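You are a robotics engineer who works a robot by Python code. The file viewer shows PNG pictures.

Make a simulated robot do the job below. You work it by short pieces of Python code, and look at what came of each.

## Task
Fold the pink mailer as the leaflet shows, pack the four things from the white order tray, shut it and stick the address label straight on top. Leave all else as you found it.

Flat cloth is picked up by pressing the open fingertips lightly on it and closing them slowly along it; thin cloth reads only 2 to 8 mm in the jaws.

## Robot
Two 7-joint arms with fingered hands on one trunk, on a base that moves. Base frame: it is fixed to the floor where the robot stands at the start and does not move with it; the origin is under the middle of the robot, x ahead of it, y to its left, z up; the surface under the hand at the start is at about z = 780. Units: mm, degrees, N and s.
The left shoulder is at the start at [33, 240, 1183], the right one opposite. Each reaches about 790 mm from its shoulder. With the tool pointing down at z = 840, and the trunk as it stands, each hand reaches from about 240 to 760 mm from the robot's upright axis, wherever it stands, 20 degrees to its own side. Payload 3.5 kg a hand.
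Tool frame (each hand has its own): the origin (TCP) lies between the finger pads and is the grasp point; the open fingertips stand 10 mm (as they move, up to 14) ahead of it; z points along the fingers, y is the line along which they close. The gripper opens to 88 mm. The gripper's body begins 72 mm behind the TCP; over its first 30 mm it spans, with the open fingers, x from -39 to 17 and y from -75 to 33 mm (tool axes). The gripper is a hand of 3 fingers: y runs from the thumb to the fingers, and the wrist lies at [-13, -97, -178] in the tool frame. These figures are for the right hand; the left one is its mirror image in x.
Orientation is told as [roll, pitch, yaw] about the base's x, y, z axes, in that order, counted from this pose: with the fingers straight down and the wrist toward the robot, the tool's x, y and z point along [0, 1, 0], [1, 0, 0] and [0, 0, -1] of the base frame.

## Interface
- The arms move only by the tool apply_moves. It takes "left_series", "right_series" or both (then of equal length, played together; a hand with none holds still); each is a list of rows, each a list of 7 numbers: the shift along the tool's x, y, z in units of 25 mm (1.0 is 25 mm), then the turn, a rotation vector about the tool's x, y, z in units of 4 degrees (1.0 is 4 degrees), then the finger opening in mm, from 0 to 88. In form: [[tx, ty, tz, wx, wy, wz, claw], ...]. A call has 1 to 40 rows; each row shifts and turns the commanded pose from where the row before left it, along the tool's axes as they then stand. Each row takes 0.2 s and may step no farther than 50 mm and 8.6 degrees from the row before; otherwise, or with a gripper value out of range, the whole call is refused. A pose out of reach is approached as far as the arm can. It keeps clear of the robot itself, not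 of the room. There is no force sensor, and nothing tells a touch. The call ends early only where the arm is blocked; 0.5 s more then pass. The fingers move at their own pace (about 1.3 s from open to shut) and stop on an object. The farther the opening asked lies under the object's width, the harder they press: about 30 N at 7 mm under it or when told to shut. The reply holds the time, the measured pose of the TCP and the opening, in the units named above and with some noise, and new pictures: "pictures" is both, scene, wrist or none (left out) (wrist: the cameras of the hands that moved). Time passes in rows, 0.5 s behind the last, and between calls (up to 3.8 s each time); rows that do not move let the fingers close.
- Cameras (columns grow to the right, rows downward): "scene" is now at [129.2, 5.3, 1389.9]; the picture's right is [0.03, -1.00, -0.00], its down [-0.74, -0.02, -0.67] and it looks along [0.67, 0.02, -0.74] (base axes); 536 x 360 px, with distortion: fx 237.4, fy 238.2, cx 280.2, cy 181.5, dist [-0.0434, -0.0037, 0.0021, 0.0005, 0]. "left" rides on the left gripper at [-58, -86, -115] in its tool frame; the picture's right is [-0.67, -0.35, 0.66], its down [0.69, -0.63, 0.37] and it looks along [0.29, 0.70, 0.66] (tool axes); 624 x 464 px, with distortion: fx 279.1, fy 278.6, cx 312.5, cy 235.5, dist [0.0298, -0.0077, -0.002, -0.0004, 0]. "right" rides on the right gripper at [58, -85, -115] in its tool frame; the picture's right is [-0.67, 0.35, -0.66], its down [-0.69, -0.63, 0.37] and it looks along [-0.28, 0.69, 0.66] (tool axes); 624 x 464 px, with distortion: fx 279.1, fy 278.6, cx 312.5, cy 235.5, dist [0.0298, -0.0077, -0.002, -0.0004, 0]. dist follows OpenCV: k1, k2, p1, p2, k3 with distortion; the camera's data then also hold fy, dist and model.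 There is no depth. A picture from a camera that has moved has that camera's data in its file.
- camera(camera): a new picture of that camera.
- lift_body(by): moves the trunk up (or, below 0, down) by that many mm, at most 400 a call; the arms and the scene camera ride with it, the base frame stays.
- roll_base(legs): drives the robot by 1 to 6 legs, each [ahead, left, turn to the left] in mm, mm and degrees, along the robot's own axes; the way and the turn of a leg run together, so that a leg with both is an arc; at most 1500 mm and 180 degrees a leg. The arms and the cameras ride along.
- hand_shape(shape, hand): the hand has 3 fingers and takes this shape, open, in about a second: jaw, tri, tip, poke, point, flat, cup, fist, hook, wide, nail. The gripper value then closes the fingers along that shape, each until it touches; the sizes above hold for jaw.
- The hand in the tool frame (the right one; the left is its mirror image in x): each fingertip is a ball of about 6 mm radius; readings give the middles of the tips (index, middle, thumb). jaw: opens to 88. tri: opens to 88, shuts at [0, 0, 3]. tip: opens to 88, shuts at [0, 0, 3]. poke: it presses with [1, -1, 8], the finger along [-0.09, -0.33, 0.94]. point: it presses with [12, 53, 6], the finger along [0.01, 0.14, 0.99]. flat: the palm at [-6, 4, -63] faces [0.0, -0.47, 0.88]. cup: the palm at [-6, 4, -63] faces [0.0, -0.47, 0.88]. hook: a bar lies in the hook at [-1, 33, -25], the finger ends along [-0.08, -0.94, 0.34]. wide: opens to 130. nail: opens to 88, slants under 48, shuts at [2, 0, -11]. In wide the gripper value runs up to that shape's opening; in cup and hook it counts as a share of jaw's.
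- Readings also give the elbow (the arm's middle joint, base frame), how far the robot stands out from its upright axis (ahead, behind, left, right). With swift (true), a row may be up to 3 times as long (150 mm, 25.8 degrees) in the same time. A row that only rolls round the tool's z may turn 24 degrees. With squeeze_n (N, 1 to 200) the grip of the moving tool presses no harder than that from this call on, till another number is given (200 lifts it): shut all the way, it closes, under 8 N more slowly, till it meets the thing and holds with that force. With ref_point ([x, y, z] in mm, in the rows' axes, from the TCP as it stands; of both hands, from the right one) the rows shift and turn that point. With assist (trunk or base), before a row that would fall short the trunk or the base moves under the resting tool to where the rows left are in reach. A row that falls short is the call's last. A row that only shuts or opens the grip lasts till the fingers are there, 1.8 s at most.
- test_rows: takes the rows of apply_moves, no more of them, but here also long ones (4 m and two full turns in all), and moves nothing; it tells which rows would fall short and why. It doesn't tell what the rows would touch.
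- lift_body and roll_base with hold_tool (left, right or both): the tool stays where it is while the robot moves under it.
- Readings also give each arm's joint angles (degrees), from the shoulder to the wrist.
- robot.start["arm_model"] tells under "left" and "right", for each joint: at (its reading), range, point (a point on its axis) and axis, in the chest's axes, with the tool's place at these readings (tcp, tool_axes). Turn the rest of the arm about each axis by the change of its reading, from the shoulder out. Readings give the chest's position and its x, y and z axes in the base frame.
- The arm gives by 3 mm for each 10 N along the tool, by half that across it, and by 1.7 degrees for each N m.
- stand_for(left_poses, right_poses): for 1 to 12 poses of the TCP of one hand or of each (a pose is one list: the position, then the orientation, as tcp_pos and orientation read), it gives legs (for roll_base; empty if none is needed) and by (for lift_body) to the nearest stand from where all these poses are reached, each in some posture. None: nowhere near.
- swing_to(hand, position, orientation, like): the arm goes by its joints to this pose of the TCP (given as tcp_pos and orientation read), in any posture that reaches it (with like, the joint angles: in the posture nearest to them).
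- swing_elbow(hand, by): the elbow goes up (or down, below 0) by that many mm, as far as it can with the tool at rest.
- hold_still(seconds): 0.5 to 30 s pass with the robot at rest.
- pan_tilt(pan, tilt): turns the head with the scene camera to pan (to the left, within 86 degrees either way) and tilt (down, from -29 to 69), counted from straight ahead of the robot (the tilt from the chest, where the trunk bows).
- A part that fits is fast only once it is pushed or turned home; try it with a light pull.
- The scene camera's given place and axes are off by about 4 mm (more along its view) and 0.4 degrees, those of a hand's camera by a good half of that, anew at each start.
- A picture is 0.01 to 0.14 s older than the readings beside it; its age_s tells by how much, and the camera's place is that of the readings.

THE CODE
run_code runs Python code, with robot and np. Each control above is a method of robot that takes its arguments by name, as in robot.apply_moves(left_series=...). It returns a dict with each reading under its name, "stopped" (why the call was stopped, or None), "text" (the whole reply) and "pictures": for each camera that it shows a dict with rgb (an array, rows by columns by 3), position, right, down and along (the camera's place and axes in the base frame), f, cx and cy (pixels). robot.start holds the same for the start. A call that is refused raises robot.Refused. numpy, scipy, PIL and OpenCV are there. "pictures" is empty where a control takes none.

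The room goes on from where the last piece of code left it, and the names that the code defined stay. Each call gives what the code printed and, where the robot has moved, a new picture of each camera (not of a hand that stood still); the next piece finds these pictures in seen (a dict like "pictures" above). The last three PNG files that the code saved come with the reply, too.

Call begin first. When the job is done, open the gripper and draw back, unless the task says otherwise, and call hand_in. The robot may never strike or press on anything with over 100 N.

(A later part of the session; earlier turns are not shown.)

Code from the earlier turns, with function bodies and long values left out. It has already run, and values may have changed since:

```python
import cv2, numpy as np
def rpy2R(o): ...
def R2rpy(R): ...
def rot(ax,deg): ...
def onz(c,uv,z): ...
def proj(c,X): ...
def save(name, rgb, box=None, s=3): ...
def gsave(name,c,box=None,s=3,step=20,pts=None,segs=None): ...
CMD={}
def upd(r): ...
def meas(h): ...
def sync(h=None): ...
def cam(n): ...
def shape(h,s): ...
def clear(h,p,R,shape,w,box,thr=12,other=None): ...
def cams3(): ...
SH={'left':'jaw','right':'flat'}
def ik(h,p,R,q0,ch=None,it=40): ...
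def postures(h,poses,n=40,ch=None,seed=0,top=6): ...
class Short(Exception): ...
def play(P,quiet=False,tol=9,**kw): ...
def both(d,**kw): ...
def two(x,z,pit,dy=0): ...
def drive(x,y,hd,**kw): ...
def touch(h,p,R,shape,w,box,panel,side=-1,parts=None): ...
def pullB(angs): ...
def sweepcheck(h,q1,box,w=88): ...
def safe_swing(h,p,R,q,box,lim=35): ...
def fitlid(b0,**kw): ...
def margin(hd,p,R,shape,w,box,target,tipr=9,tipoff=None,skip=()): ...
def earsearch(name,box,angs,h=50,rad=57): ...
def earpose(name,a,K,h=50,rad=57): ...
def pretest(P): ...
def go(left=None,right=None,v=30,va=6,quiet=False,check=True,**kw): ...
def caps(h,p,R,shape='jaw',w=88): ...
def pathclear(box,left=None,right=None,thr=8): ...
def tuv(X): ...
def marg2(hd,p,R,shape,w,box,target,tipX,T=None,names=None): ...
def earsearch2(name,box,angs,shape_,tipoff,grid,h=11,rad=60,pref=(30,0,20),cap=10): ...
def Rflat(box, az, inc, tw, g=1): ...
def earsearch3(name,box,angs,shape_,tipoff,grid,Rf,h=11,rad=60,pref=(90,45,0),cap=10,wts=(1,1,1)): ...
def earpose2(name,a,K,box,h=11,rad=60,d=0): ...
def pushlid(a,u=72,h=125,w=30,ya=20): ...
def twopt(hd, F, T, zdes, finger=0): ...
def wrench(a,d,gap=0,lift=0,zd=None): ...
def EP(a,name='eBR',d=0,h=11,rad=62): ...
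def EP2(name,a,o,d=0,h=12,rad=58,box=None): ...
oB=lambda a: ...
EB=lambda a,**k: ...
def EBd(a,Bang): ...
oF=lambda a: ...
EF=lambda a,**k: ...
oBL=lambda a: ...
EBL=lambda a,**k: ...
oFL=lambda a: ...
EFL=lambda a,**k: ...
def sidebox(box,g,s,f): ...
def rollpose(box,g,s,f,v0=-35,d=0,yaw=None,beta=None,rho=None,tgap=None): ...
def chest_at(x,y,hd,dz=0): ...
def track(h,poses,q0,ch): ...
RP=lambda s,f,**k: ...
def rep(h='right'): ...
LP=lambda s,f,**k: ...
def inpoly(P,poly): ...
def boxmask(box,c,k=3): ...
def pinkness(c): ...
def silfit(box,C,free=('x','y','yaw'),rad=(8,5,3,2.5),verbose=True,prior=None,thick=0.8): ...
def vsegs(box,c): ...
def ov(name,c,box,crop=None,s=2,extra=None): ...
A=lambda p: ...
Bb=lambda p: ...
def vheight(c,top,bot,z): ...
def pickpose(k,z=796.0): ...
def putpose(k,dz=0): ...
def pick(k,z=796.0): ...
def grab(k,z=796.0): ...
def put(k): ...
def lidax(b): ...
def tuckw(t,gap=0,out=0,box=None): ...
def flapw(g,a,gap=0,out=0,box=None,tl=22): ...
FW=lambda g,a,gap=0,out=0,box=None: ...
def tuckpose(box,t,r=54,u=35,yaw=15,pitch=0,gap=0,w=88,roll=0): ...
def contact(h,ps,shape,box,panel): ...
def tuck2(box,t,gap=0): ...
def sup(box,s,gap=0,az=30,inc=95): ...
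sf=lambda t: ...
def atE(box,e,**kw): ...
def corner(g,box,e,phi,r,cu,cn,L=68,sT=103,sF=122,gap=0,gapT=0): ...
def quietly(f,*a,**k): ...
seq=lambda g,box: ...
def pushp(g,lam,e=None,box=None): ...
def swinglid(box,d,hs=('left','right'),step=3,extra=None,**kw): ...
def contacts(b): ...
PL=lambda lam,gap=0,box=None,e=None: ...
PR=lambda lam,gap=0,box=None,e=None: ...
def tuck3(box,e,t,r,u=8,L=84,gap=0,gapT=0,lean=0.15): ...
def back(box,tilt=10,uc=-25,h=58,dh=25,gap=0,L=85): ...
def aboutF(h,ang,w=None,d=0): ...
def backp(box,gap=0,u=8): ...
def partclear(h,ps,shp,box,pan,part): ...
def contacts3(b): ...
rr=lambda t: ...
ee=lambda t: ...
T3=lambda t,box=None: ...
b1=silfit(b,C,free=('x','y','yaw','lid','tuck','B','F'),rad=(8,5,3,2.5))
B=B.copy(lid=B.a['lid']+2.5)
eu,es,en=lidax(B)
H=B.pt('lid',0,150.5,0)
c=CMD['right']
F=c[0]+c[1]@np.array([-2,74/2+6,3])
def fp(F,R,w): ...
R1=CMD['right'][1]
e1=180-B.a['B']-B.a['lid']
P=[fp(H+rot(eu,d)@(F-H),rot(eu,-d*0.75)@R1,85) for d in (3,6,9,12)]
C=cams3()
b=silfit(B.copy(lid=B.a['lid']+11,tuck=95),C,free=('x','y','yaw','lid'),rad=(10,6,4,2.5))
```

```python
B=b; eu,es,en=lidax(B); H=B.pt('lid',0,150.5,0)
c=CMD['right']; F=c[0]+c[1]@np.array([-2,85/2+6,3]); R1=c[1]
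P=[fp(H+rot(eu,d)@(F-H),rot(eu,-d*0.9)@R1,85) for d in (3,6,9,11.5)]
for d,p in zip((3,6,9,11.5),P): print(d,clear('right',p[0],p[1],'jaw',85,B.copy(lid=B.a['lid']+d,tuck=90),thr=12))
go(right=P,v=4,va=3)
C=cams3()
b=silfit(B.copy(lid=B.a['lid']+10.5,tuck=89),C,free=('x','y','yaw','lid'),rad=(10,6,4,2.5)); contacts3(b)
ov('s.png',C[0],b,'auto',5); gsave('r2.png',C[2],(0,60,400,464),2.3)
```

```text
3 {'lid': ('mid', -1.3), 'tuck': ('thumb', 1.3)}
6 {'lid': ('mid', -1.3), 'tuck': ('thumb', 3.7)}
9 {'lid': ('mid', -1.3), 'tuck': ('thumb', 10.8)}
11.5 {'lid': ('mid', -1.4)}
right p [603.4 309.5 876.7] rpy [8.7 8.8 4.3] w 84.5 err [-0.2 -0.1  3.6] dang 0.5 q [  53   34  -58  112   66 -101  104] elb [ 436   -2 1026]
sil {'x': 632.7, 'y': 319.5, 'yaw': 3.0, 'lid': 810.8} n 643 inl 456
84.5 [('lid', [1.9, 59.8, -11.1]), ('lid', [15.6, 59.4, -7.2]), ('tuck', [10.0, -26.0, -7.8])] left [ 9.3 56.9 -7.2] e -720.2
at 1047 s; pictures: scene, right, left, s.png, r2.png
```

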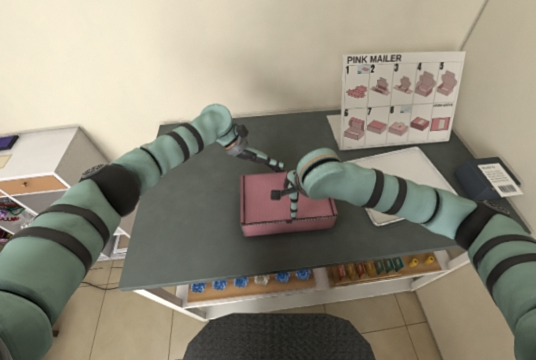

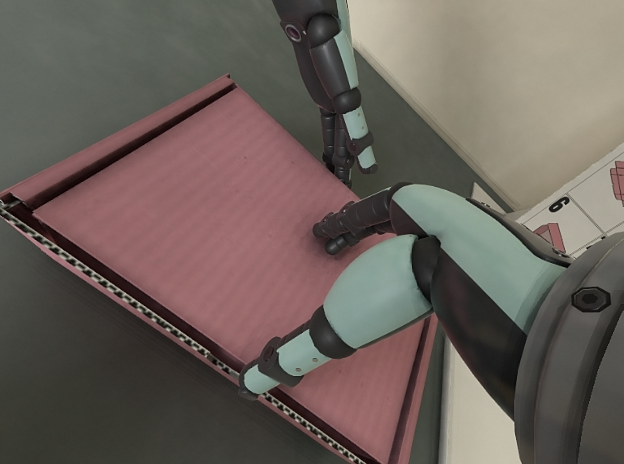

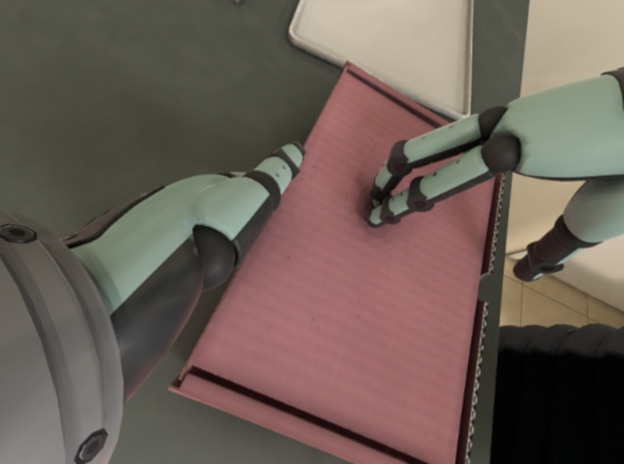

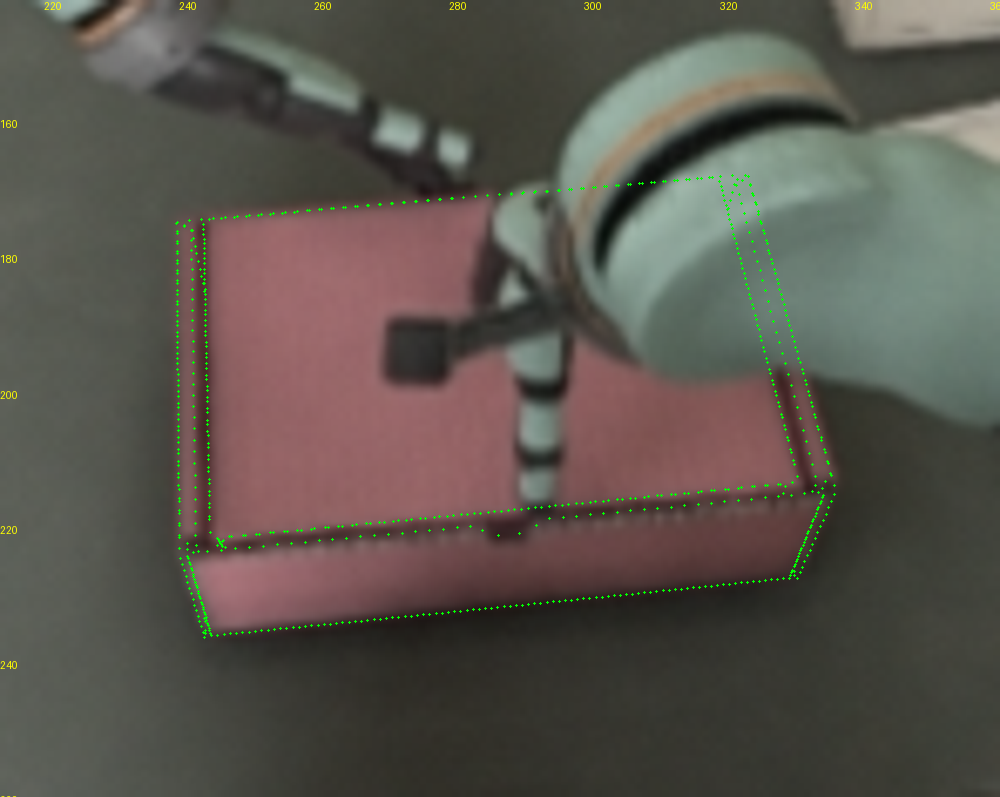

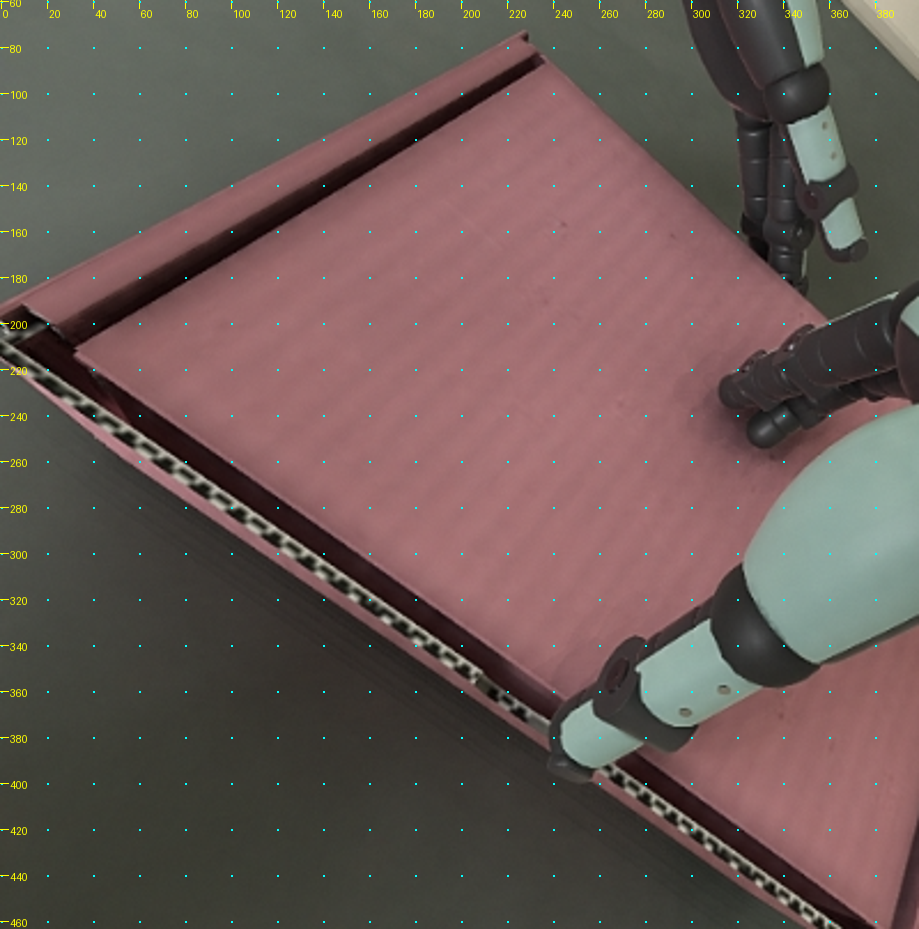

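```python
B=b.copy(lid=90.8)
upd(robot.hold_still(seconds=5))
c=CMD['right']
go(right=[(c[0]+np.array([0,0,8]),c[1],85)],v=2,quiet=True)
go(right=[(c[0]+np.array([0,0,60]),c[1],85)],v=12)
upd(robot.hold_still(seconds=2))
C=cams3()
b=silfit(B.copy(lid=89),C,free=('x','y','yaw','lid'),rad=(10,6,4,2.5),prior=None); print('e',180-b.a['B']-b.a['lid'])
ov('s.png',C[0],b,'auto',5); ov('r.png',C[2],b,None,1.5); ov('l.png',C[1],b,None,1.5)
```

```text
right p [601.3 311.5 932.7] rpy [8.6 9.2 4.2] w 85.0 err [-2.3  1.9 -0.4] dang 0.2 q [  60   36  -55  116   78 -109  110] elb [ 456   -3 1058]
sil {'x': 633.6, 'y': 319.0, 'yaw': 2.9, 'lid': 91.0} n 597 inl 517
e -0.4708392304477229
at 1057 s; pictures: scene, right, left, s.png, r.png, l.png
```

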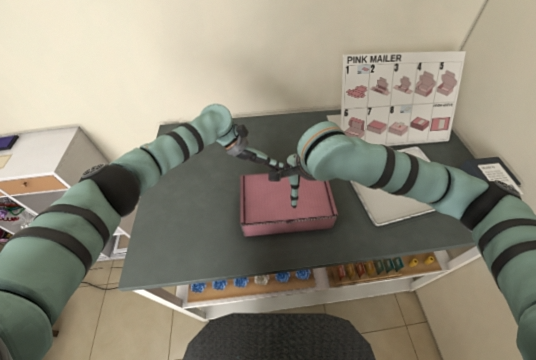

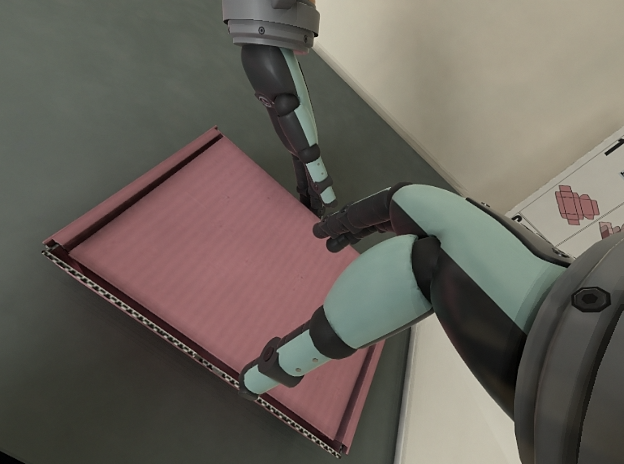

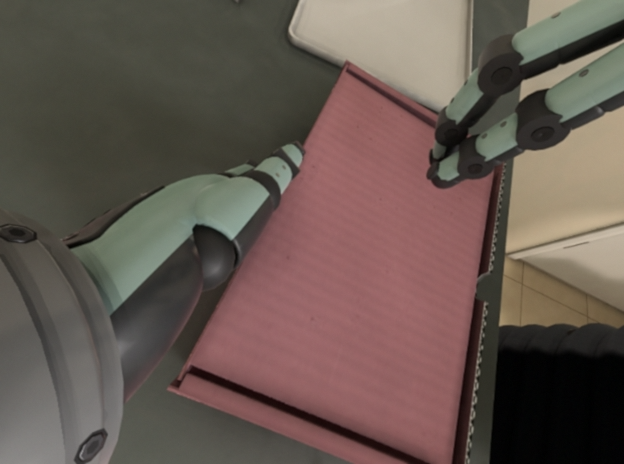

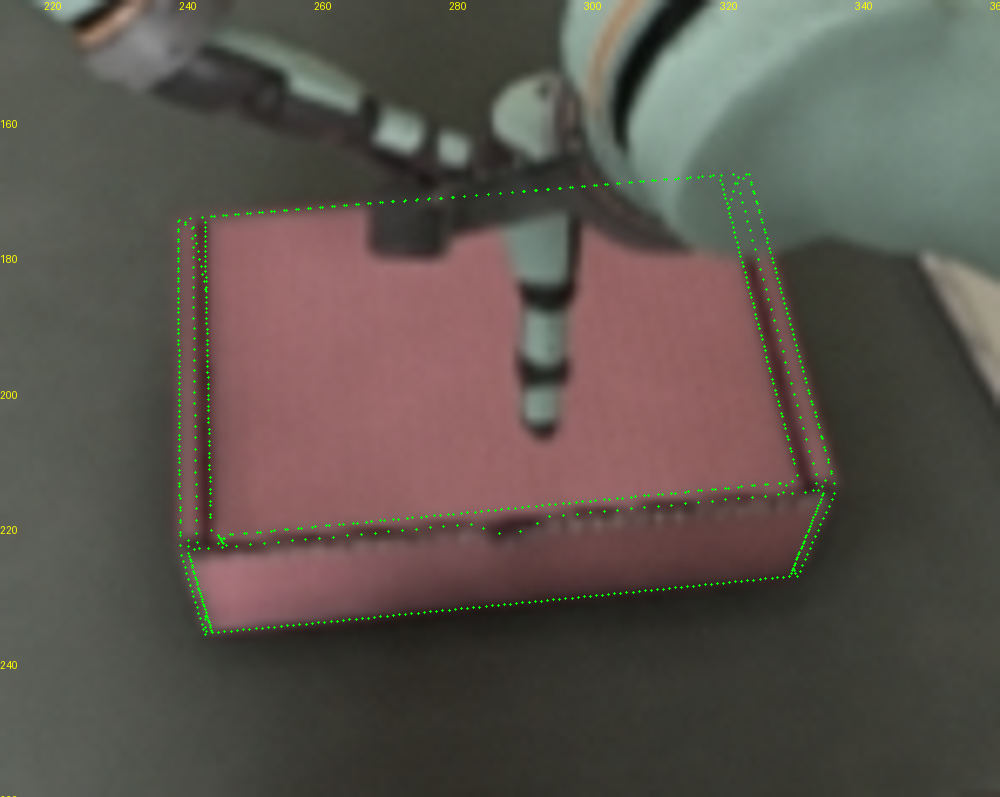

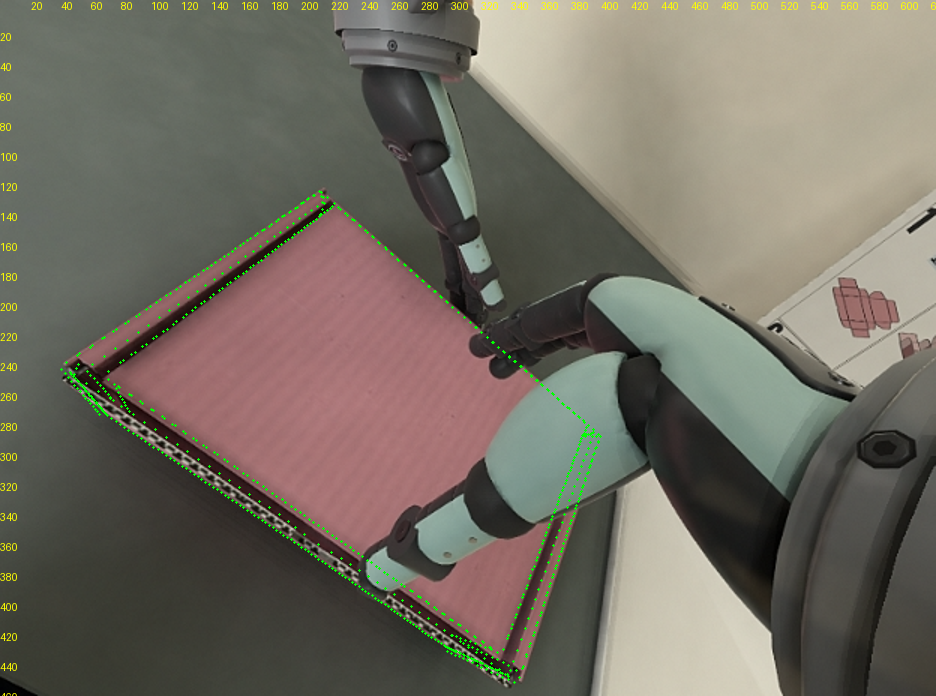

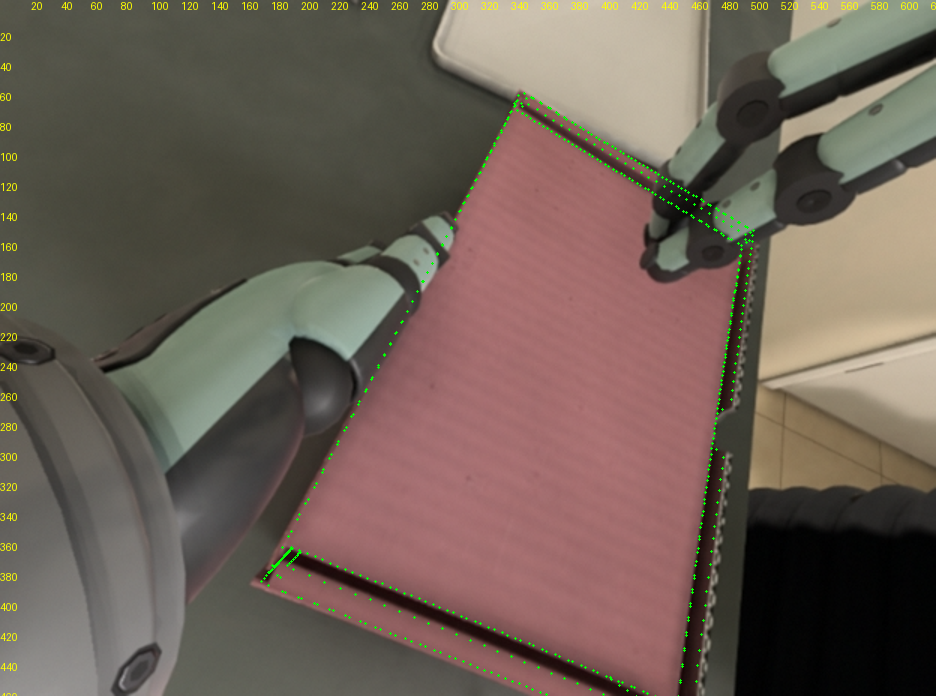

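```python
B=b.copy()
for h,w in (('left',0),('right',85)): sync(h); CMD[h][2]=w
l=CMD['left']; r=CMD['right']
Lp=[(l[0]+B.M@np.array([-10,10,8]),l[1],0),(l[0]+B.M@np.array([-70,10,90]),l[1],0),(np.array([600,560,1000]),rpy2R([-25,0,-50]),0)]
Rp=[(r[0]+np.array([0,-10,20]),r[1],85),(np.array([600,230,990]),rpy2R([5,0,10]),85),(np.array([620,120,1000]),rpy2R([0,-10,10]),85)]
pathclear(B,left=Lp,right=Rp,thr=10)
go(left=Lp,right=Rp,v=25,va=6)
shape('left','jaw'); SH['left']='jaw'; sync('left'); CMD['left'][2]=88
C=cams3()
b=silfit(B,C,free=('x','y','yaw','lid','B','F'),rad=(6,4,2.5)); print('e',180-b.a['B']-b.a['lid'])
save('s.png',C[0]['rgb'],None,2)
```

```text
clear: {('left', 'B'): (('index', 7.8), '1/24'), ('left', 'lid'): (('index', 9.9), '1/24')}
left p [601.  560.6 999.9] rpy [-24.8  -0.2 -49.7] w 80.6 err [ 1.   0.6 -0.1] dang 0.4 q [ 38  75 -28 111 129 -73  16] elb [ 367  861 1132]
right p [621.2 117.4 999.2] rpy [ 0.  -9.9 10. ] w 85.0 err [ 1.2 -2.6 -0.8] dang 0.1 q [ 41  70 -32 132  68 -83  77] elb [ 330 -144 1112]
sil {'x': 632.2, 'y': 320.9, 'yaw': 2.9, 'lid': 91.0, 'B': 88.2, 'F': 90.2} n 756 inl 650
e 0.8235177378073786
at 1061 s; pictures: scene, right, left, s.png
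```

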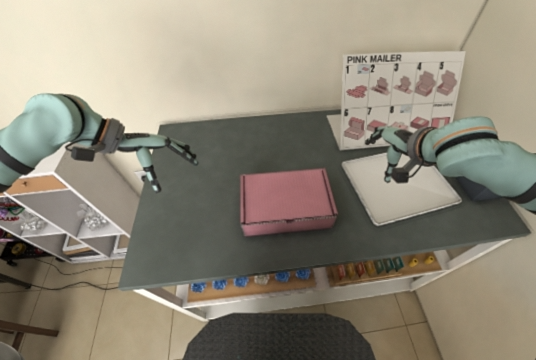

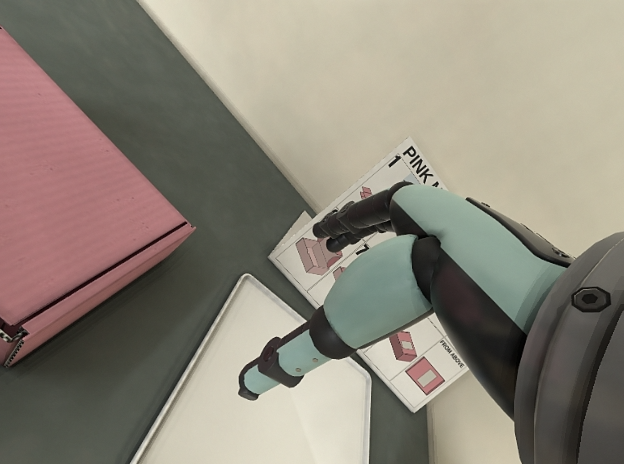

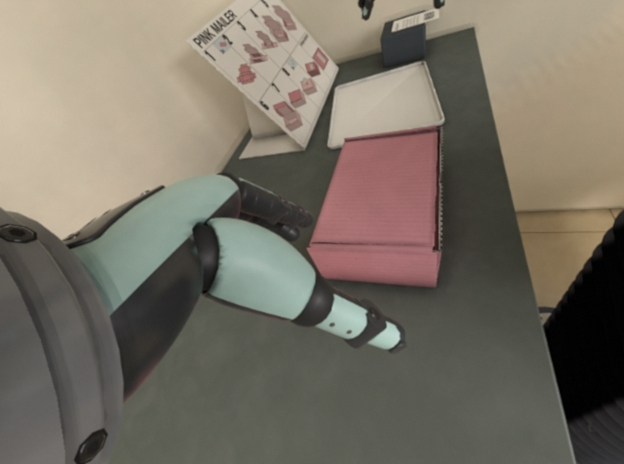

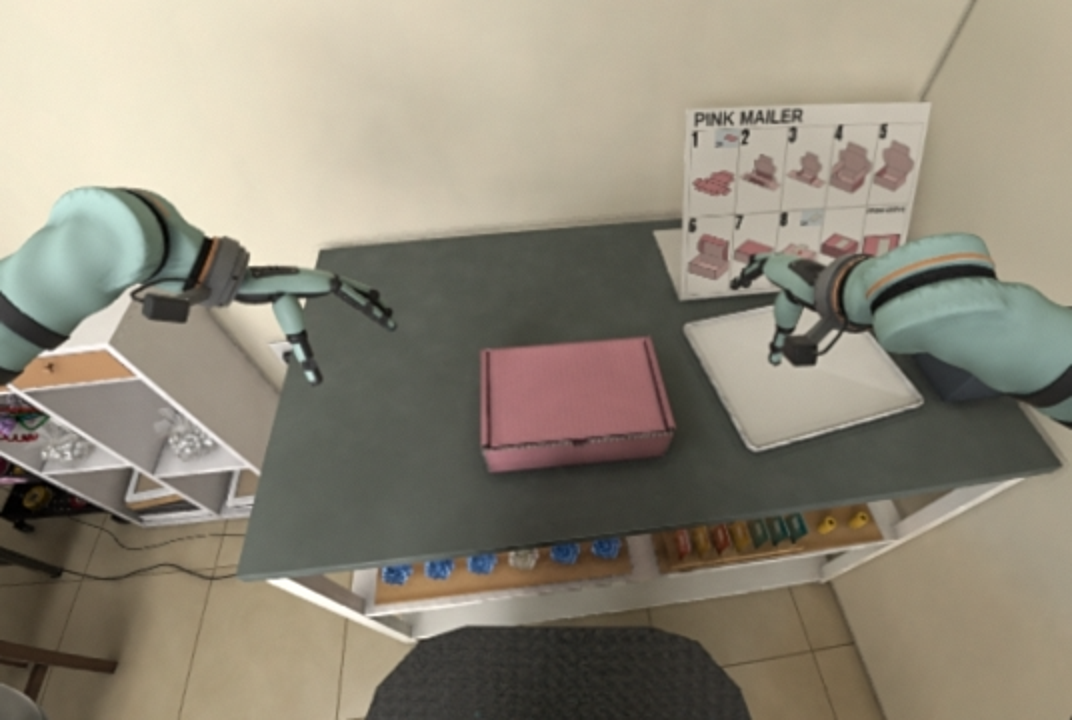

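```python
def camof(h,p,R):
    s=1 if h=='right' else -1
    c=dict(cam(h)) if False else dict(C[2 if h=='right' else 1])
    p0,R0=meas(h)[:2]
    for k in ('right','down','along'): c[k]=R@R0.T@np.array(c[k])
    c['position']=p+R@R0.T@(np.array(c['position'])-p0); return c
for p,o in (([690,-90,960],[0,-10,-50]),([720,-130,940],[0,-15,-55]),([700,-150,950],[0,-10,-70])):
    R=rpy2R(o); c=camof('right',np.array(p,float),R)
    q,e=ik('right',np.array(p,float),R,np.array([40,20,-20,80,60,-90,100.]))
    print(p,o,[np.round(proj(c,np.array(X,float))) for X in ([890,-260,860],[890,-100,860],[650,-310,870])],np.round(q),e)
    res=postures('right',[(np.array(p,float),R,85)],top=3)
```

```text
[690, -90, 960] [0, -10, -50] [array([[279., 167.]]), array([[163., 131.]]), array([[372., 319.]])] [  34.   51.  -14.  101.   53. -117.  105.] 0.025788818454825287
margin 43 [  32   35    0  101   40 -120   90] -> [  32   35    0  101   40 -120   90] elbow [353 -47 978] [353 -47 978]
margin 42 [  41   63  -30  102   61 -110  114] -> [  41   63  -30  102   61 -110  114] elbow [ 345 -132 1086] [ 345 -132 1086]
margin 41 [ 58  76 -59 103  67 -97 124] -> [ 58  76 -59 103  67 -97 124] elbow [ 355 -146 1166] [ 355 -146 1166]
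[720, -130, 940] [0, -15, -55] [array([[252., 171.]]), array([[ 96., 132.]]), array([[372., 339.]])] [  37.   50.  -19.   90.   41. -106.  103.] 0.0012671077439559673
margin 55 [  35   32    3   89   22 -105   83] -> [  35   32    3   89   22 -105   83] elbow [365 -30 974] [365 -30 974]
margin 54 [  39   53  -23   90   44 -105  106] -> [  39   53  -23   90   44 -105  106] elbow [ 357 -104 1045] [ 357 -104 1045]
margin 50 [ 54  69 -55  91  56 -96 122] -> [ 54  69 -55  91  56 -96 122] elbow [ 368 -133 1133] [ 368 -133 1133]
[700, -150, 950] [0, -10, -70] [array([[192., 121.]]), array([[-44., 101.]]), array([[342., 287.]])] [  40.   49.  -15.   85.   50. -123.  117.] 0.010539408357985022
margin 46 [  40   25   13   85   17 -118   89] -> [  40   25   13   85   17 -118   89] elbow [392   1 976] [392   1 976]
margin 44 [  48   62  -36   86   64 -116  128] -> [  48   62  -36   86   64 -116  128] elbow [ 371 -121 1097] [ 371 -121 1097]
margin 41 [  40   45  -11   85   46 -123  113] -> [  40   45  -11   85   46 -123  113] elbow [ 373  -77 1025] [ 373  -77 1025]
at 1061 s; pictures: none, as the robot has not moved
```

```python
sync('right'); CMD['right'][2]=85
go(right=[(np.array([715,-125,955.]),rpy2R([0,-15,-55]),85)],v=25,va=6)
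c=cam('right'); cR1=c
save('r.png',c['rgb'],(90,40,360,300),4)
```

```text
right p [ 715.7 -127.1  954.5] rpy [  0.3 -14.9 -54.9] w 85.0 err [ 0.7 -2.1 -0.5] dang 0.4 q [  42   61  -31   93   51 -106  113] elb [ 352 -127 1081]
at 1064 s; pictures: scene, right, r.png
```

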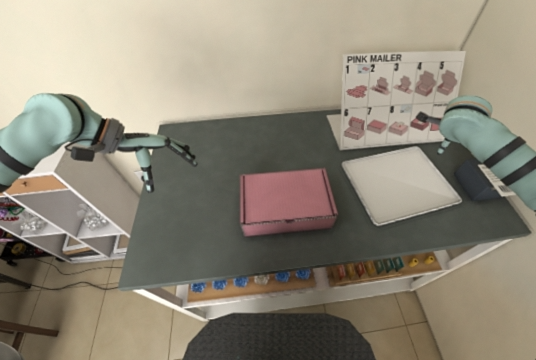

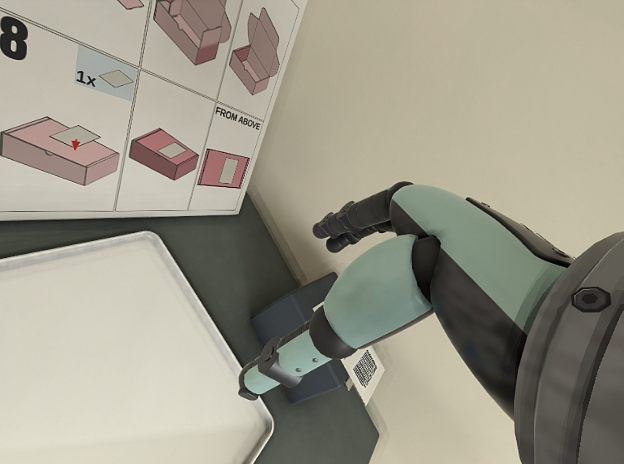

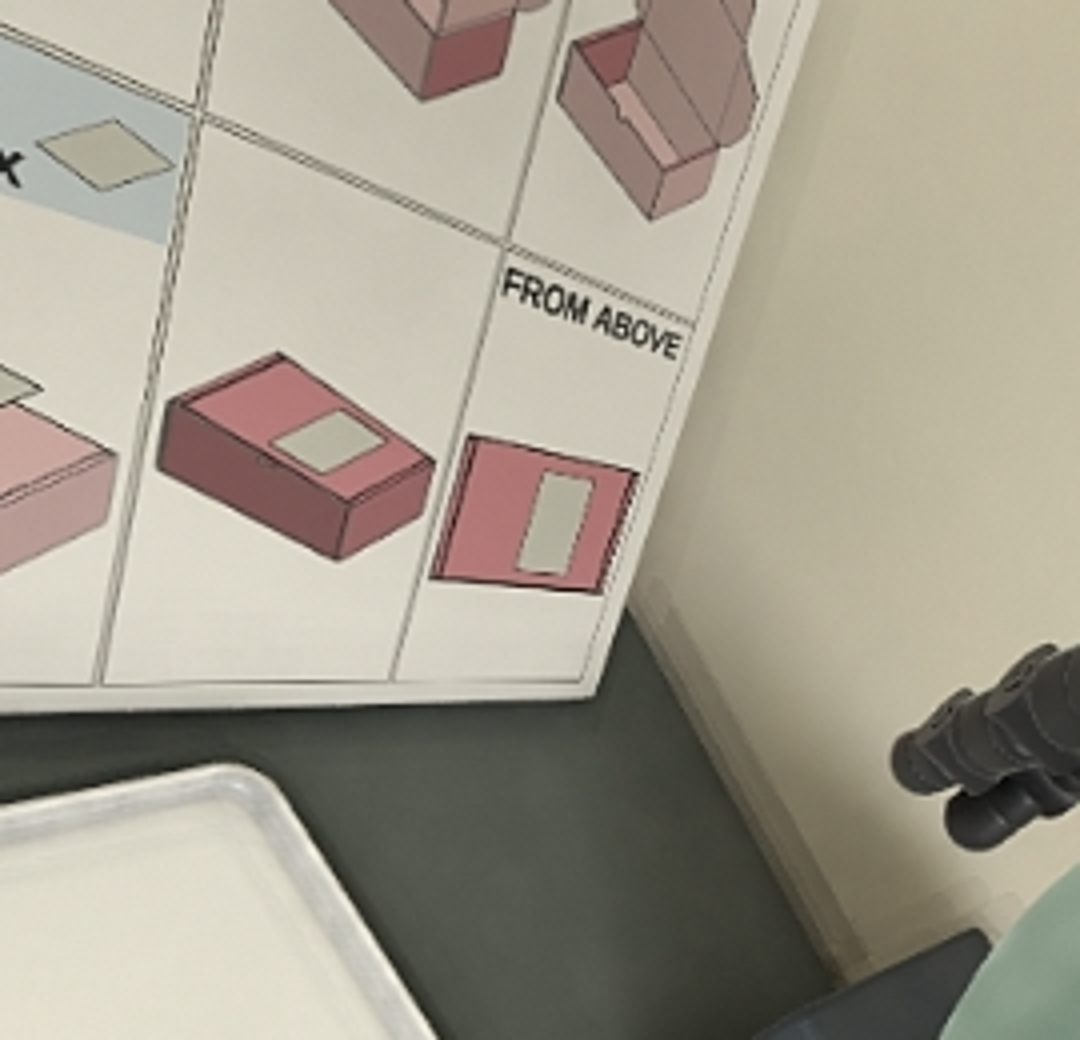

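```python
import cv2
src=np.float32([[468,435],[639,473],[601,595],[430,577]]); dst=np.float32([[-121.4,76.4],[121.4,76.4],[121.4,-76.4],[-121.4,-76.4]])
Hm=cv2.getPerspectiveTransform(src,dst)
print(np.round(cv2.perspectiveTransform(np.float32([[[546,470],[594,480],[565,574],[516,568]]]),Hm),1))
from PIL import Image
big=np.array(Image.open('r.png').convert('RGB'))
M2=np.array([[3,0,450],[0,-3,300],[0,0,1.]])@Hm
Image.fromarray(cv2.warpPerspective(big,M2,(900,600),flags=cv2.INTER_CUBIC)).save('above.png')
for p,o in (([640,-170,960],[0,-10,-95]),([620,-190,950],[0,-5,-105]),([600,-180,960],[10,-10,-100])):
    R=rpy2R(o); c=camof('right',np.array(p,float),R)
    print(p,o,[np.round(proj(c,np.array(X,float))) for X in ([740,-310,870],[600,-310,870])])
    res=postures('right',[(np.array(p,float),R,85)],top=2)
```

```text
[[[-12.7  57.8]
  [ 57.6  57.7]
  [ 56.6 -55.7]
  [-15.  -55.6]]]
[640, -170, 960] [0, -10, -95] [array([[417., 351.]]), array([[451., 454.]])]
margin 35 [  44   14   28   88   -3 -129   98] -> [  44   14   28   88   -3 -129   98] elbow [412  53 970] [412  53 970]
margin 25 [  52    2   46   88  -31 -109   78] -> [  52    2   46   88  -31 -109   78] elbow [438 116 987] [438 116 987]
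[620, -190, 950] [0, -5, -105] [array([[407., 324.]]), array([[449., 420.]])]
margin 33 [  49   10   41   84  -14 -126   96] -> [  49   10   41   84  -14 -126   96] elbow [431  71 985] [431  71 985]
margin 21 [ 67  -2  71  85 -54 -95  72] -> [ 67  -2  71  85 -54 -95  72] elbow [ 475  145 1039] [ 475  145 1039]
[600, -180, 960] [10, -10, -100] [array([[393., 337.]]), array([[437., 429.]])]
margin 33 [  36   10   31  102   -3 -125   97] -> [  36   10   31  102   -3 -125   97] elbow [378  61 941] [378  61 941]
margin 20 [  48   -3   50  103  -30 -103   74] -> [  48   -3   50  103  -30 -103   74] elbow [416 135 965] [416 135 965]
at 1064 s; pictures: above.png
```

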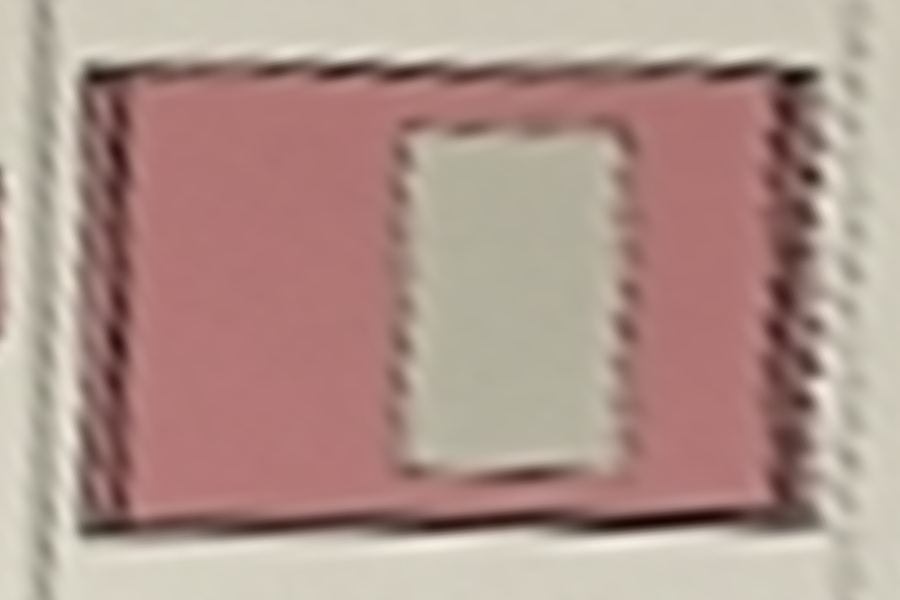

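```python
for p,o in (([500,-220,960],[0,-10,-80]),([520,-230,950],[0,-5,-75]),([540,-240,950],[-10,0,-70]),([520,-220,960],[15,0,-70])):
    R=rpy2R(o); c=camof('right',np.array(p,float),R)
    print(p,o,np.round(c['position']),[np.round(proj(c,np.array(X,float))) for X in ([740,-310,870],[600,-310,870])])
    res=postures('right',[(np.array(p,float),R,85)],top=2)
cs=cam('scene'); save('s.png',cs['rgb'],(430,130,536,240),8)
```

```text
[500, -220, 960] [0, -10, -80] [ 435.  115. 1134.] [array([[400., 293.]]), array([[414., 368.]])]
margin 26 [  -4   92   -4  118   76 -111  145] -> [  -4   92   -4  118   76 -111  145] elbow [ 200 -185 1185] [ 200 -185 1185]
margin 25 [  14   29   30  119   38 -138   95] -> [  14   29   30  119   38 -138   95] elbow [257 -40 929] [257 -40 929]
[520, -230, 950] [0, -5, -75] [ 431.   82. 1153.] [array([[417., 304.]]), array([[429., 384.]])]
margin 33 [  -1   90   -4  111   75 -102  131] -> [  -1   90   -4  111   75 -102  131] elbow [ 203 -185 1173] [ 203 -185 1173]
margin 32 [   6   51   19  112   61 -132  111] -> [   6   51   19  112   61 -132  111] elbow [ 218 -122  997] [ 218 -122  997]
[540, -240, 950] [-10, 0, -70] [ 468.   59. 1178.] [array([[441., 304.]]), array([[438., 391.]])]
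margin 43 [  13   75   -3  100   79 -121  115] -> [  13   75   -3  100   79 -121  115] elbow [ 239 -173 1105] [ 239 -173 1105]
margin 42 [ 44  98 -56 102  85 -93 119] -> [ 44  98 -56 102  85 -93 119] elbow [ 257 -177 1227] [ 257 -177 1227]
[520, -220, 960] [15, 0, -70] [ 354.   45. 1181.] [array([[420., 337.]]), array([[442., 414.]])]
margin 30 [-36  95  23 113  68 -70 125] -> [-36  95  23 113  68 -70 125] elbow [ 161 -181 1218] [ 161 -181 1218]
margin 29 [-13  69  23 115  69 -96 113] -> [-13  69  23 115  69 -96 113] elbow [ 149 -165 1084] [ 149 -165 1084]
at 1064 s; pictures: s.png
```

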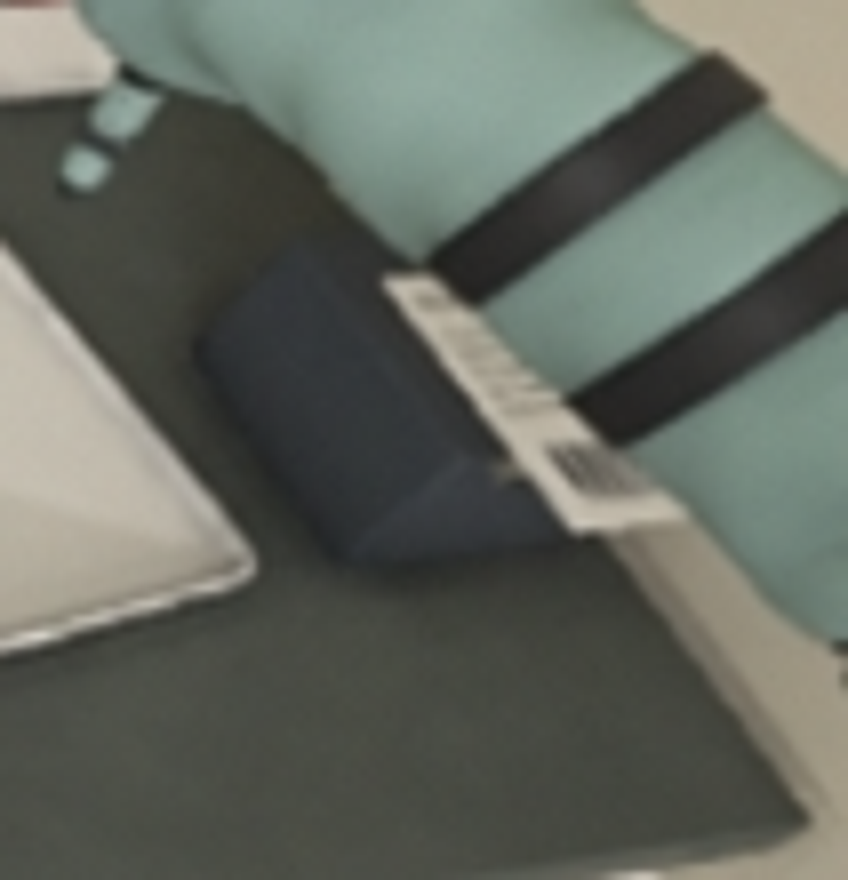

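```python
CT={}
for h in ('left','right'):
    c=cam(h); p0,R0=meas(h)[:2]; CT[h]=(c,{k:R0.T@np.array(c[k]) for k in ('right','down','along')},R0.T@(np.array(c['position'])-p0))
def camof(h,p,R):
    c,ax,o=CT[h]; c=dict(c)
    for k in ax: c[k]=R@ax[k]
    c['position']=p+R@o; return c
for p,o in (([500,-220,960],[0,-10,-80]),([520,-230,950],[0,-5,-75]),([540,-240,950],[-10,0,-70]),([540,-200,950],[0,-10,-70])):
    R=rpy2R(o); c=camof('right',np.array(p,float),R)
    print(p,o,np.round(c['position']),[np.round(proj(c,np.array(X,float))) for X in ([740,-310,870],[600,-310,870])])
```

```text
[500, -220, 960] [0, -10, -80] [ 617. -167. 1046.] [array([[-1415.,   195.]]), array([[ -7., 257.]])]
[520, -230, 950] [0, -5, -75] [ 634. -174. 1039.] [array([[-764.,  107.]]), array([[ 68., 234.]])]
[540, -240, 950] [-10, 0, -70] [ 664. -177. 1017.] [array([[-648.,  -35.]]), array([[102., 227.]])]
[540, -200, 950] [0, -10, -70] [ 646. -127. 1036.] [array([[-286.,  125.]]), array([[123., 222.]])]
at 1064 s; pictures: none, as the robot has not moved
```

```python
for h in CT: print(h,np.round(CT[h][2],1),{k:np.round(v,2) for k,v in CT[h][1].items()},np.round(meas(h)[0]),np.round(R2rpy(meas(h)[1])))
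print(np.round(rpy2R([0,-10,-80]),2)); print(np.round(rpy2R([0,0,0]),2))
import dis; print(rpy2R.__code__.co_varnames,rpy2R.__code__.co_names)
```

```text
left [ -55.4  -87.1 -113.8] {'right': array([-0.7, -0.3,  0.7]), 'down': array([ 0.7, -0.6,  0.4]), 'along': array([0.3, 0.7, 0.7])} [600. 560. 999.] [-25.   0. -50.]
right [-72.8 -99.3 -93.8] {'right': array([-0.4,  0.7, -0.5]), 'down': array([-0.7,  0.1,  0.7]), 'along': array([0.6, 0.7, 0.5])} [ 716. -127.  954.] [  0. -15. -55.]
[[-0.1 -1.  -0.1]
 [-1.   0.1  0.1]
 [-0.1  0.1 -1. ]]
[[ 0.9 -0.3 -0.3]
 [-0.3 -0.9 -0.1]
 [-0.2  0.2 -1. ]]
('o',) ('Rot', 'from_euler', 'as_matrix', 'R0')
at 1064 s; pictures: none, as the robot has not moved
```

```python
R0=np.array([[0,1,0],[1,0,0],[0,0,-1.]])
import types,dis
mine={'R1','R2','L1','L2','W','H','Q','P','F','T','T3','PL','PR','Rb','Rr','Rl','RL','B1','B2','Bs','Bq','C','c','r','l','e','q','w','ch','out','seq','sf','rr','ee','a','la','ra','Hm','M2','src','dst','big','gap','tp','ts','lams','fd','tg','pb','R','X','p','b','Lp','Rp','Pp','res','back','sup','contact','contacts','corner','fp','e0','e1','cu','cn','p0','o','d','m','g','h','t','x','f','eu','es','en','CT','cs','ps','pl','bb','r0','r1','bl','br','tl','b0','b1','b2','ph0','ph1','wl','wr','sh','cl','az','inc','tw','shp','io','phi','dh','uc','tilt','yaw','roll','pit','lam','pan'}
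def gl(co):
    s={i.argval for i in dis.get_instructions(co) if i.opname=='LOAD_GLOBAL'}
    for k in co.co_consts:
        if isinstance(k,types.CodeType): s|=gl(k)
    return s
for n in 'rpy2R R2rpy rot unit proj onz onplane tri save gsave planeview topview cam cams3 upd meas sync show tips rep go plan pretest play mkrows test grip shape both carry up at drive twopt touch fk ik postures chest_at track safe_swing swing sweepcheck caps capts clear pathclear polydist silfit ov tab tuv'.split():
    fn=globals().get(n)
    if isinstance(fn,types.FunctionType) and gl(fn.__code__)&mine: print(n,gl(fn.__code__)&mine)
CT={}
for h in ('left','right'):
    c=cam(h); pm,Rm=meas(h)[:2]; CT[h]=(c,{k:Rm.T@np.array(c[k]) for k in ('right','down','along')},Rm.T@(np.array(c['position'])-pm)); print(np.round(CT[h][2],1))
for p,o in (([500,-220,960],[0,-10,-80]),([520,-230,950],[0,-5,-75]),([540,-240,950],[-10,0,-70]),([540,-200,950],[0,-10,-70]),([580,-220,950],[0,-5,-85])):
    R=rpy2R(o); c=camof('right',np.array(p,float),R)
    print(p,o,np.round(c['position']),[np.round(proj(c,np.array(X,float))) for X in ([740,-310,870],[600,-310,870])])
    res=postures('right',[(np.array(p,float),R,85)],top=2)
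```

```text
[ -55.4  -87.1 -113.8]
[  58.7  -84.3 -115.8]
[500, -220, 960] [0, -10, -80] [ 540. -108. 1059.] [array([[84., 54.]]), array([[200., 188.]])]
margin 26 [  -4   92   -4  118   76 -111  145] -> [  -4   92   -4  118   76 -111  145] elbow [ 200 -185 1185] [ 200 -185 1185]
margin 25 [  14   29   30  119   38 -138   95] -> [  14   29   30  119   38 -138   95] elbow [257 -40 929] [257 -40 929]
[520, -230, 950] [0, -5, -75] [ 552. -124. 1058.] [array([[133.,  63.]]), array([[232., 199.]])]
margin 33 [  -1   90   -4  111   75 -102  131] -> [  -1   90   -4  111   75 -102  131] elbow [ 203 -185 1173] [ 203 -185 1173]
margin 32 [   6   51   19  112   61 -132  111] -> [   6   51   19  112   61 -132  111] elbow [ 218 -122  997] [ 218 -122  997]
[540, -240, 950] [-10, 0, -70] [ 584. -134. 1054.] [array([[171.,  39.]]), array([[247., 202.]])]
margin 43 [  13   75   -3  100   79 -121  115] -> [  13   75   -3  100   79 -121  115] elbow [ 239 -173 1105] [ 239 -173 1105]
margin 42 [ 44  98 -56 102  85 -93 119] -> [ 44  98 -56 102  85 -93 119] elbow [ 257 -177 1227] [ 257 -177 1227]
[540, -200, 950] [0, -10, -70] [ 560.  -83. 1049.] [array([[187., 106.]]), array([[264., 221.]])]
margin 28 [   4   72    0  116   65 -118  127] -> [   4   72    0  116   65 -118  127] elbow [ 211 -169 1085] [ 211 -169 1085]
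margin 28 [  11   39   19  116   46 -130  100] -> [  11   39   19  116   46 -130  100] elbow [242 -80 955] [242 -80 955]
[580, -220, 950] [0, -5, -85] [ 630. -121. 1058.] [array([[148., 111.]]), array([[264., 236.]])]
margin 39 [  36   16   38   99    8 -124   77] -> [  36   16   38   99    8 -124   77] elbow [372  28 947] [372  28 947]
margin 29 [  32   83  -31   99   82 -116  143] -> [  32   83  -31   99   82 -116  143] elbow [ 279 -174 1152] [ 279 -174 1152]
at 1064 s; pictures: none, as the robot has not moved
```

```python
sync('right'); CMD['right'][2]=85
go(right=[(np.array([570,-220,960.]),rpy2R([0,-5,-78]),85)],v=20,va=5)
cA=cam('right'); cS=cam('scene')
gsave('r.png',cA,(130,60,380,310),4)
```

```text
right p [ 568.3 -217.7  960.1] rpy [  0.   -5.2 -78.1] w 85.0 err [-1.7  2.3  0.1] dang 0.2 q [  19   79  -14  104   77 -117  134] elb [ 249 -176 1130]
at 1066 s; pictures: scene, right, r.png
```

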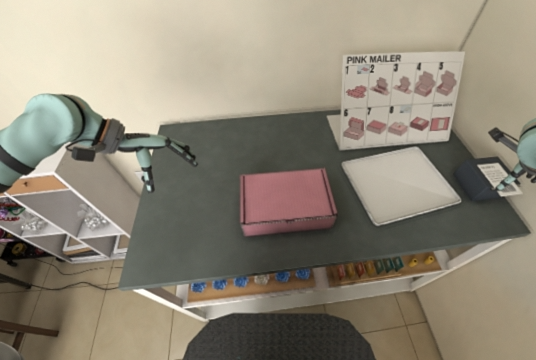

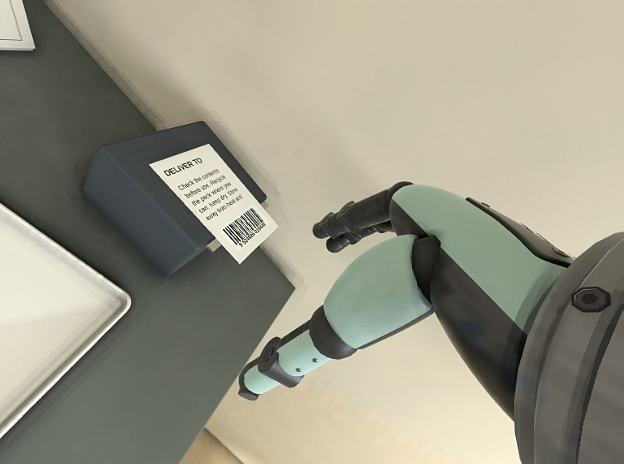

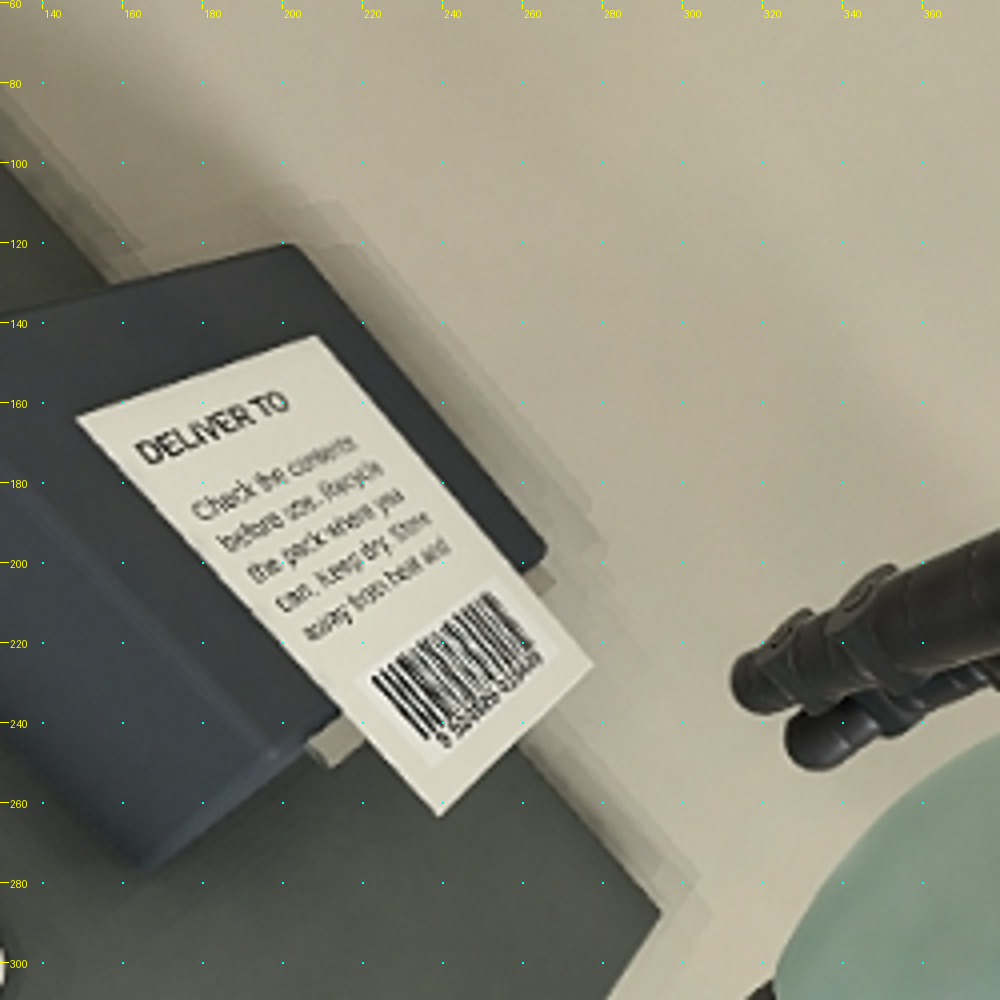

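```python
for p,o in (([560,-190,895],[0,-25,-70]),([520,-200,900],[0,-25,-55]),([600,-200,890],[0,-25,-85])):
    R=rpy2R(o); c=camof('right',np.array(p,float),R)
    print(p,o,np.round(c['position']),[np.round(proj(c,np.array(X,float))) for X in ([700,-310,870],[590,-310,870])])
    res=postures('right',[(np.array(p,float),R,85)],top=2)
uvA=[(148.2,163.6),(208.5,143.2),(277.7,225.3),(239.2,263.3)]
for z in (850,860,870,880): 
    X=np.array([onz(cA,uv,z) for uv in uvA]).reshape(4,3); print(z,np.round(X[:,:2]).tolist(),np.round(np.linalg.norm(X-np.roll(X,-1,0),axis=1),1))
```

```text
[560, -190, 895] [0, -25, -70] [572. -52. 964.] [array([[229., 151.]]), array([[298., 238.]])]
margin 32 [   5   48   -4  112   24 -114  117] -> [   5   48   -4  112   24 -114  117] elbow [ 215 -106  979] [ 215 -106  979]
margin 32 [   5   49   -5  112  130  114 -137] -> [   5   49   -5  112  130  114 -137] elbow [ 215 -110  984] [ 215 -110  984]
[520, -200, 900] [0, -25, -55] [496. -64. 969.] [array([[240., 154.]]), array([[290., 233.]])]
margin 23 [-13  66  -2 121  25 -91 116] -> [-13  66  -2 121  25 -91 116] elbow [ 144 -157 1063] [ 144 -157 1063]
margin 23 [-10  40  13 121  17 -87  86] -> [-10  40  13 121  17 -87  86] elbow [135 -81 961] [135 -81 961]
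[600, -200, 890] [0, -25, -85] [648. -70. 959.] [array([[219., 154.]]), array([[305., 246.]])]
margin 46 [  20   29    5   95    6 -118  110] -> [  20   29    5   95    6 -118  110] elbow [296 -28 936] [296 -28 936]
margin 34 [  22   48  -15   95   35 -130  136] -> [  22   48  -15   95   35 -130  136] elbow [293 -99 993] [293 -99 993]
850 [[711.0, -276.0], [716.0, -354.0], [600.0, -363.0], [594.0, -285.0]] [ 78.4 116.8  78.2 117.2]
860 [[706.0, -269.0], [711.0, -343.0], [600.0, -351.0], [594.0, -277.0]] [ 74.8 111.4  74.6 111.8]
870 [[701.0, -261.0], [706.0, -332.0], [600.0, -339.0], [595.0, -269.0]] [ 71.2 106.   71.  106.4]
880 [[696.0, -254.0], [701.0, -321.0], [600.0, -328.0], [595.0, -261.0]] [ 67.5 100.7  67.4 101. ]
at 1066 s; pictures: none, as the robot has not moved
```

```python
sync('right'); CMD['right'][2]=85
go(right=[(np.array([530,-185,930.]),rpy2R([0,-15,-65]),85),(np.array([515,-195,885.]),rpy2R([0,-28,-55]),85)],v=18,va=5)
cB=cam('right')
gsave('r.png',cB,(150,70,360,280),5)
```

```text
right p [ 515.9 -194.3  887.6] rpy [  0.  -27.6 -55.2] w 85.0 err [0.9 0.7 2.6] dang 0.4 q [ -8  82 -20 122  24 -93 138] elb [ 175 -177 1127]
at 1068 s; pictures: scene, right, r.png
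```

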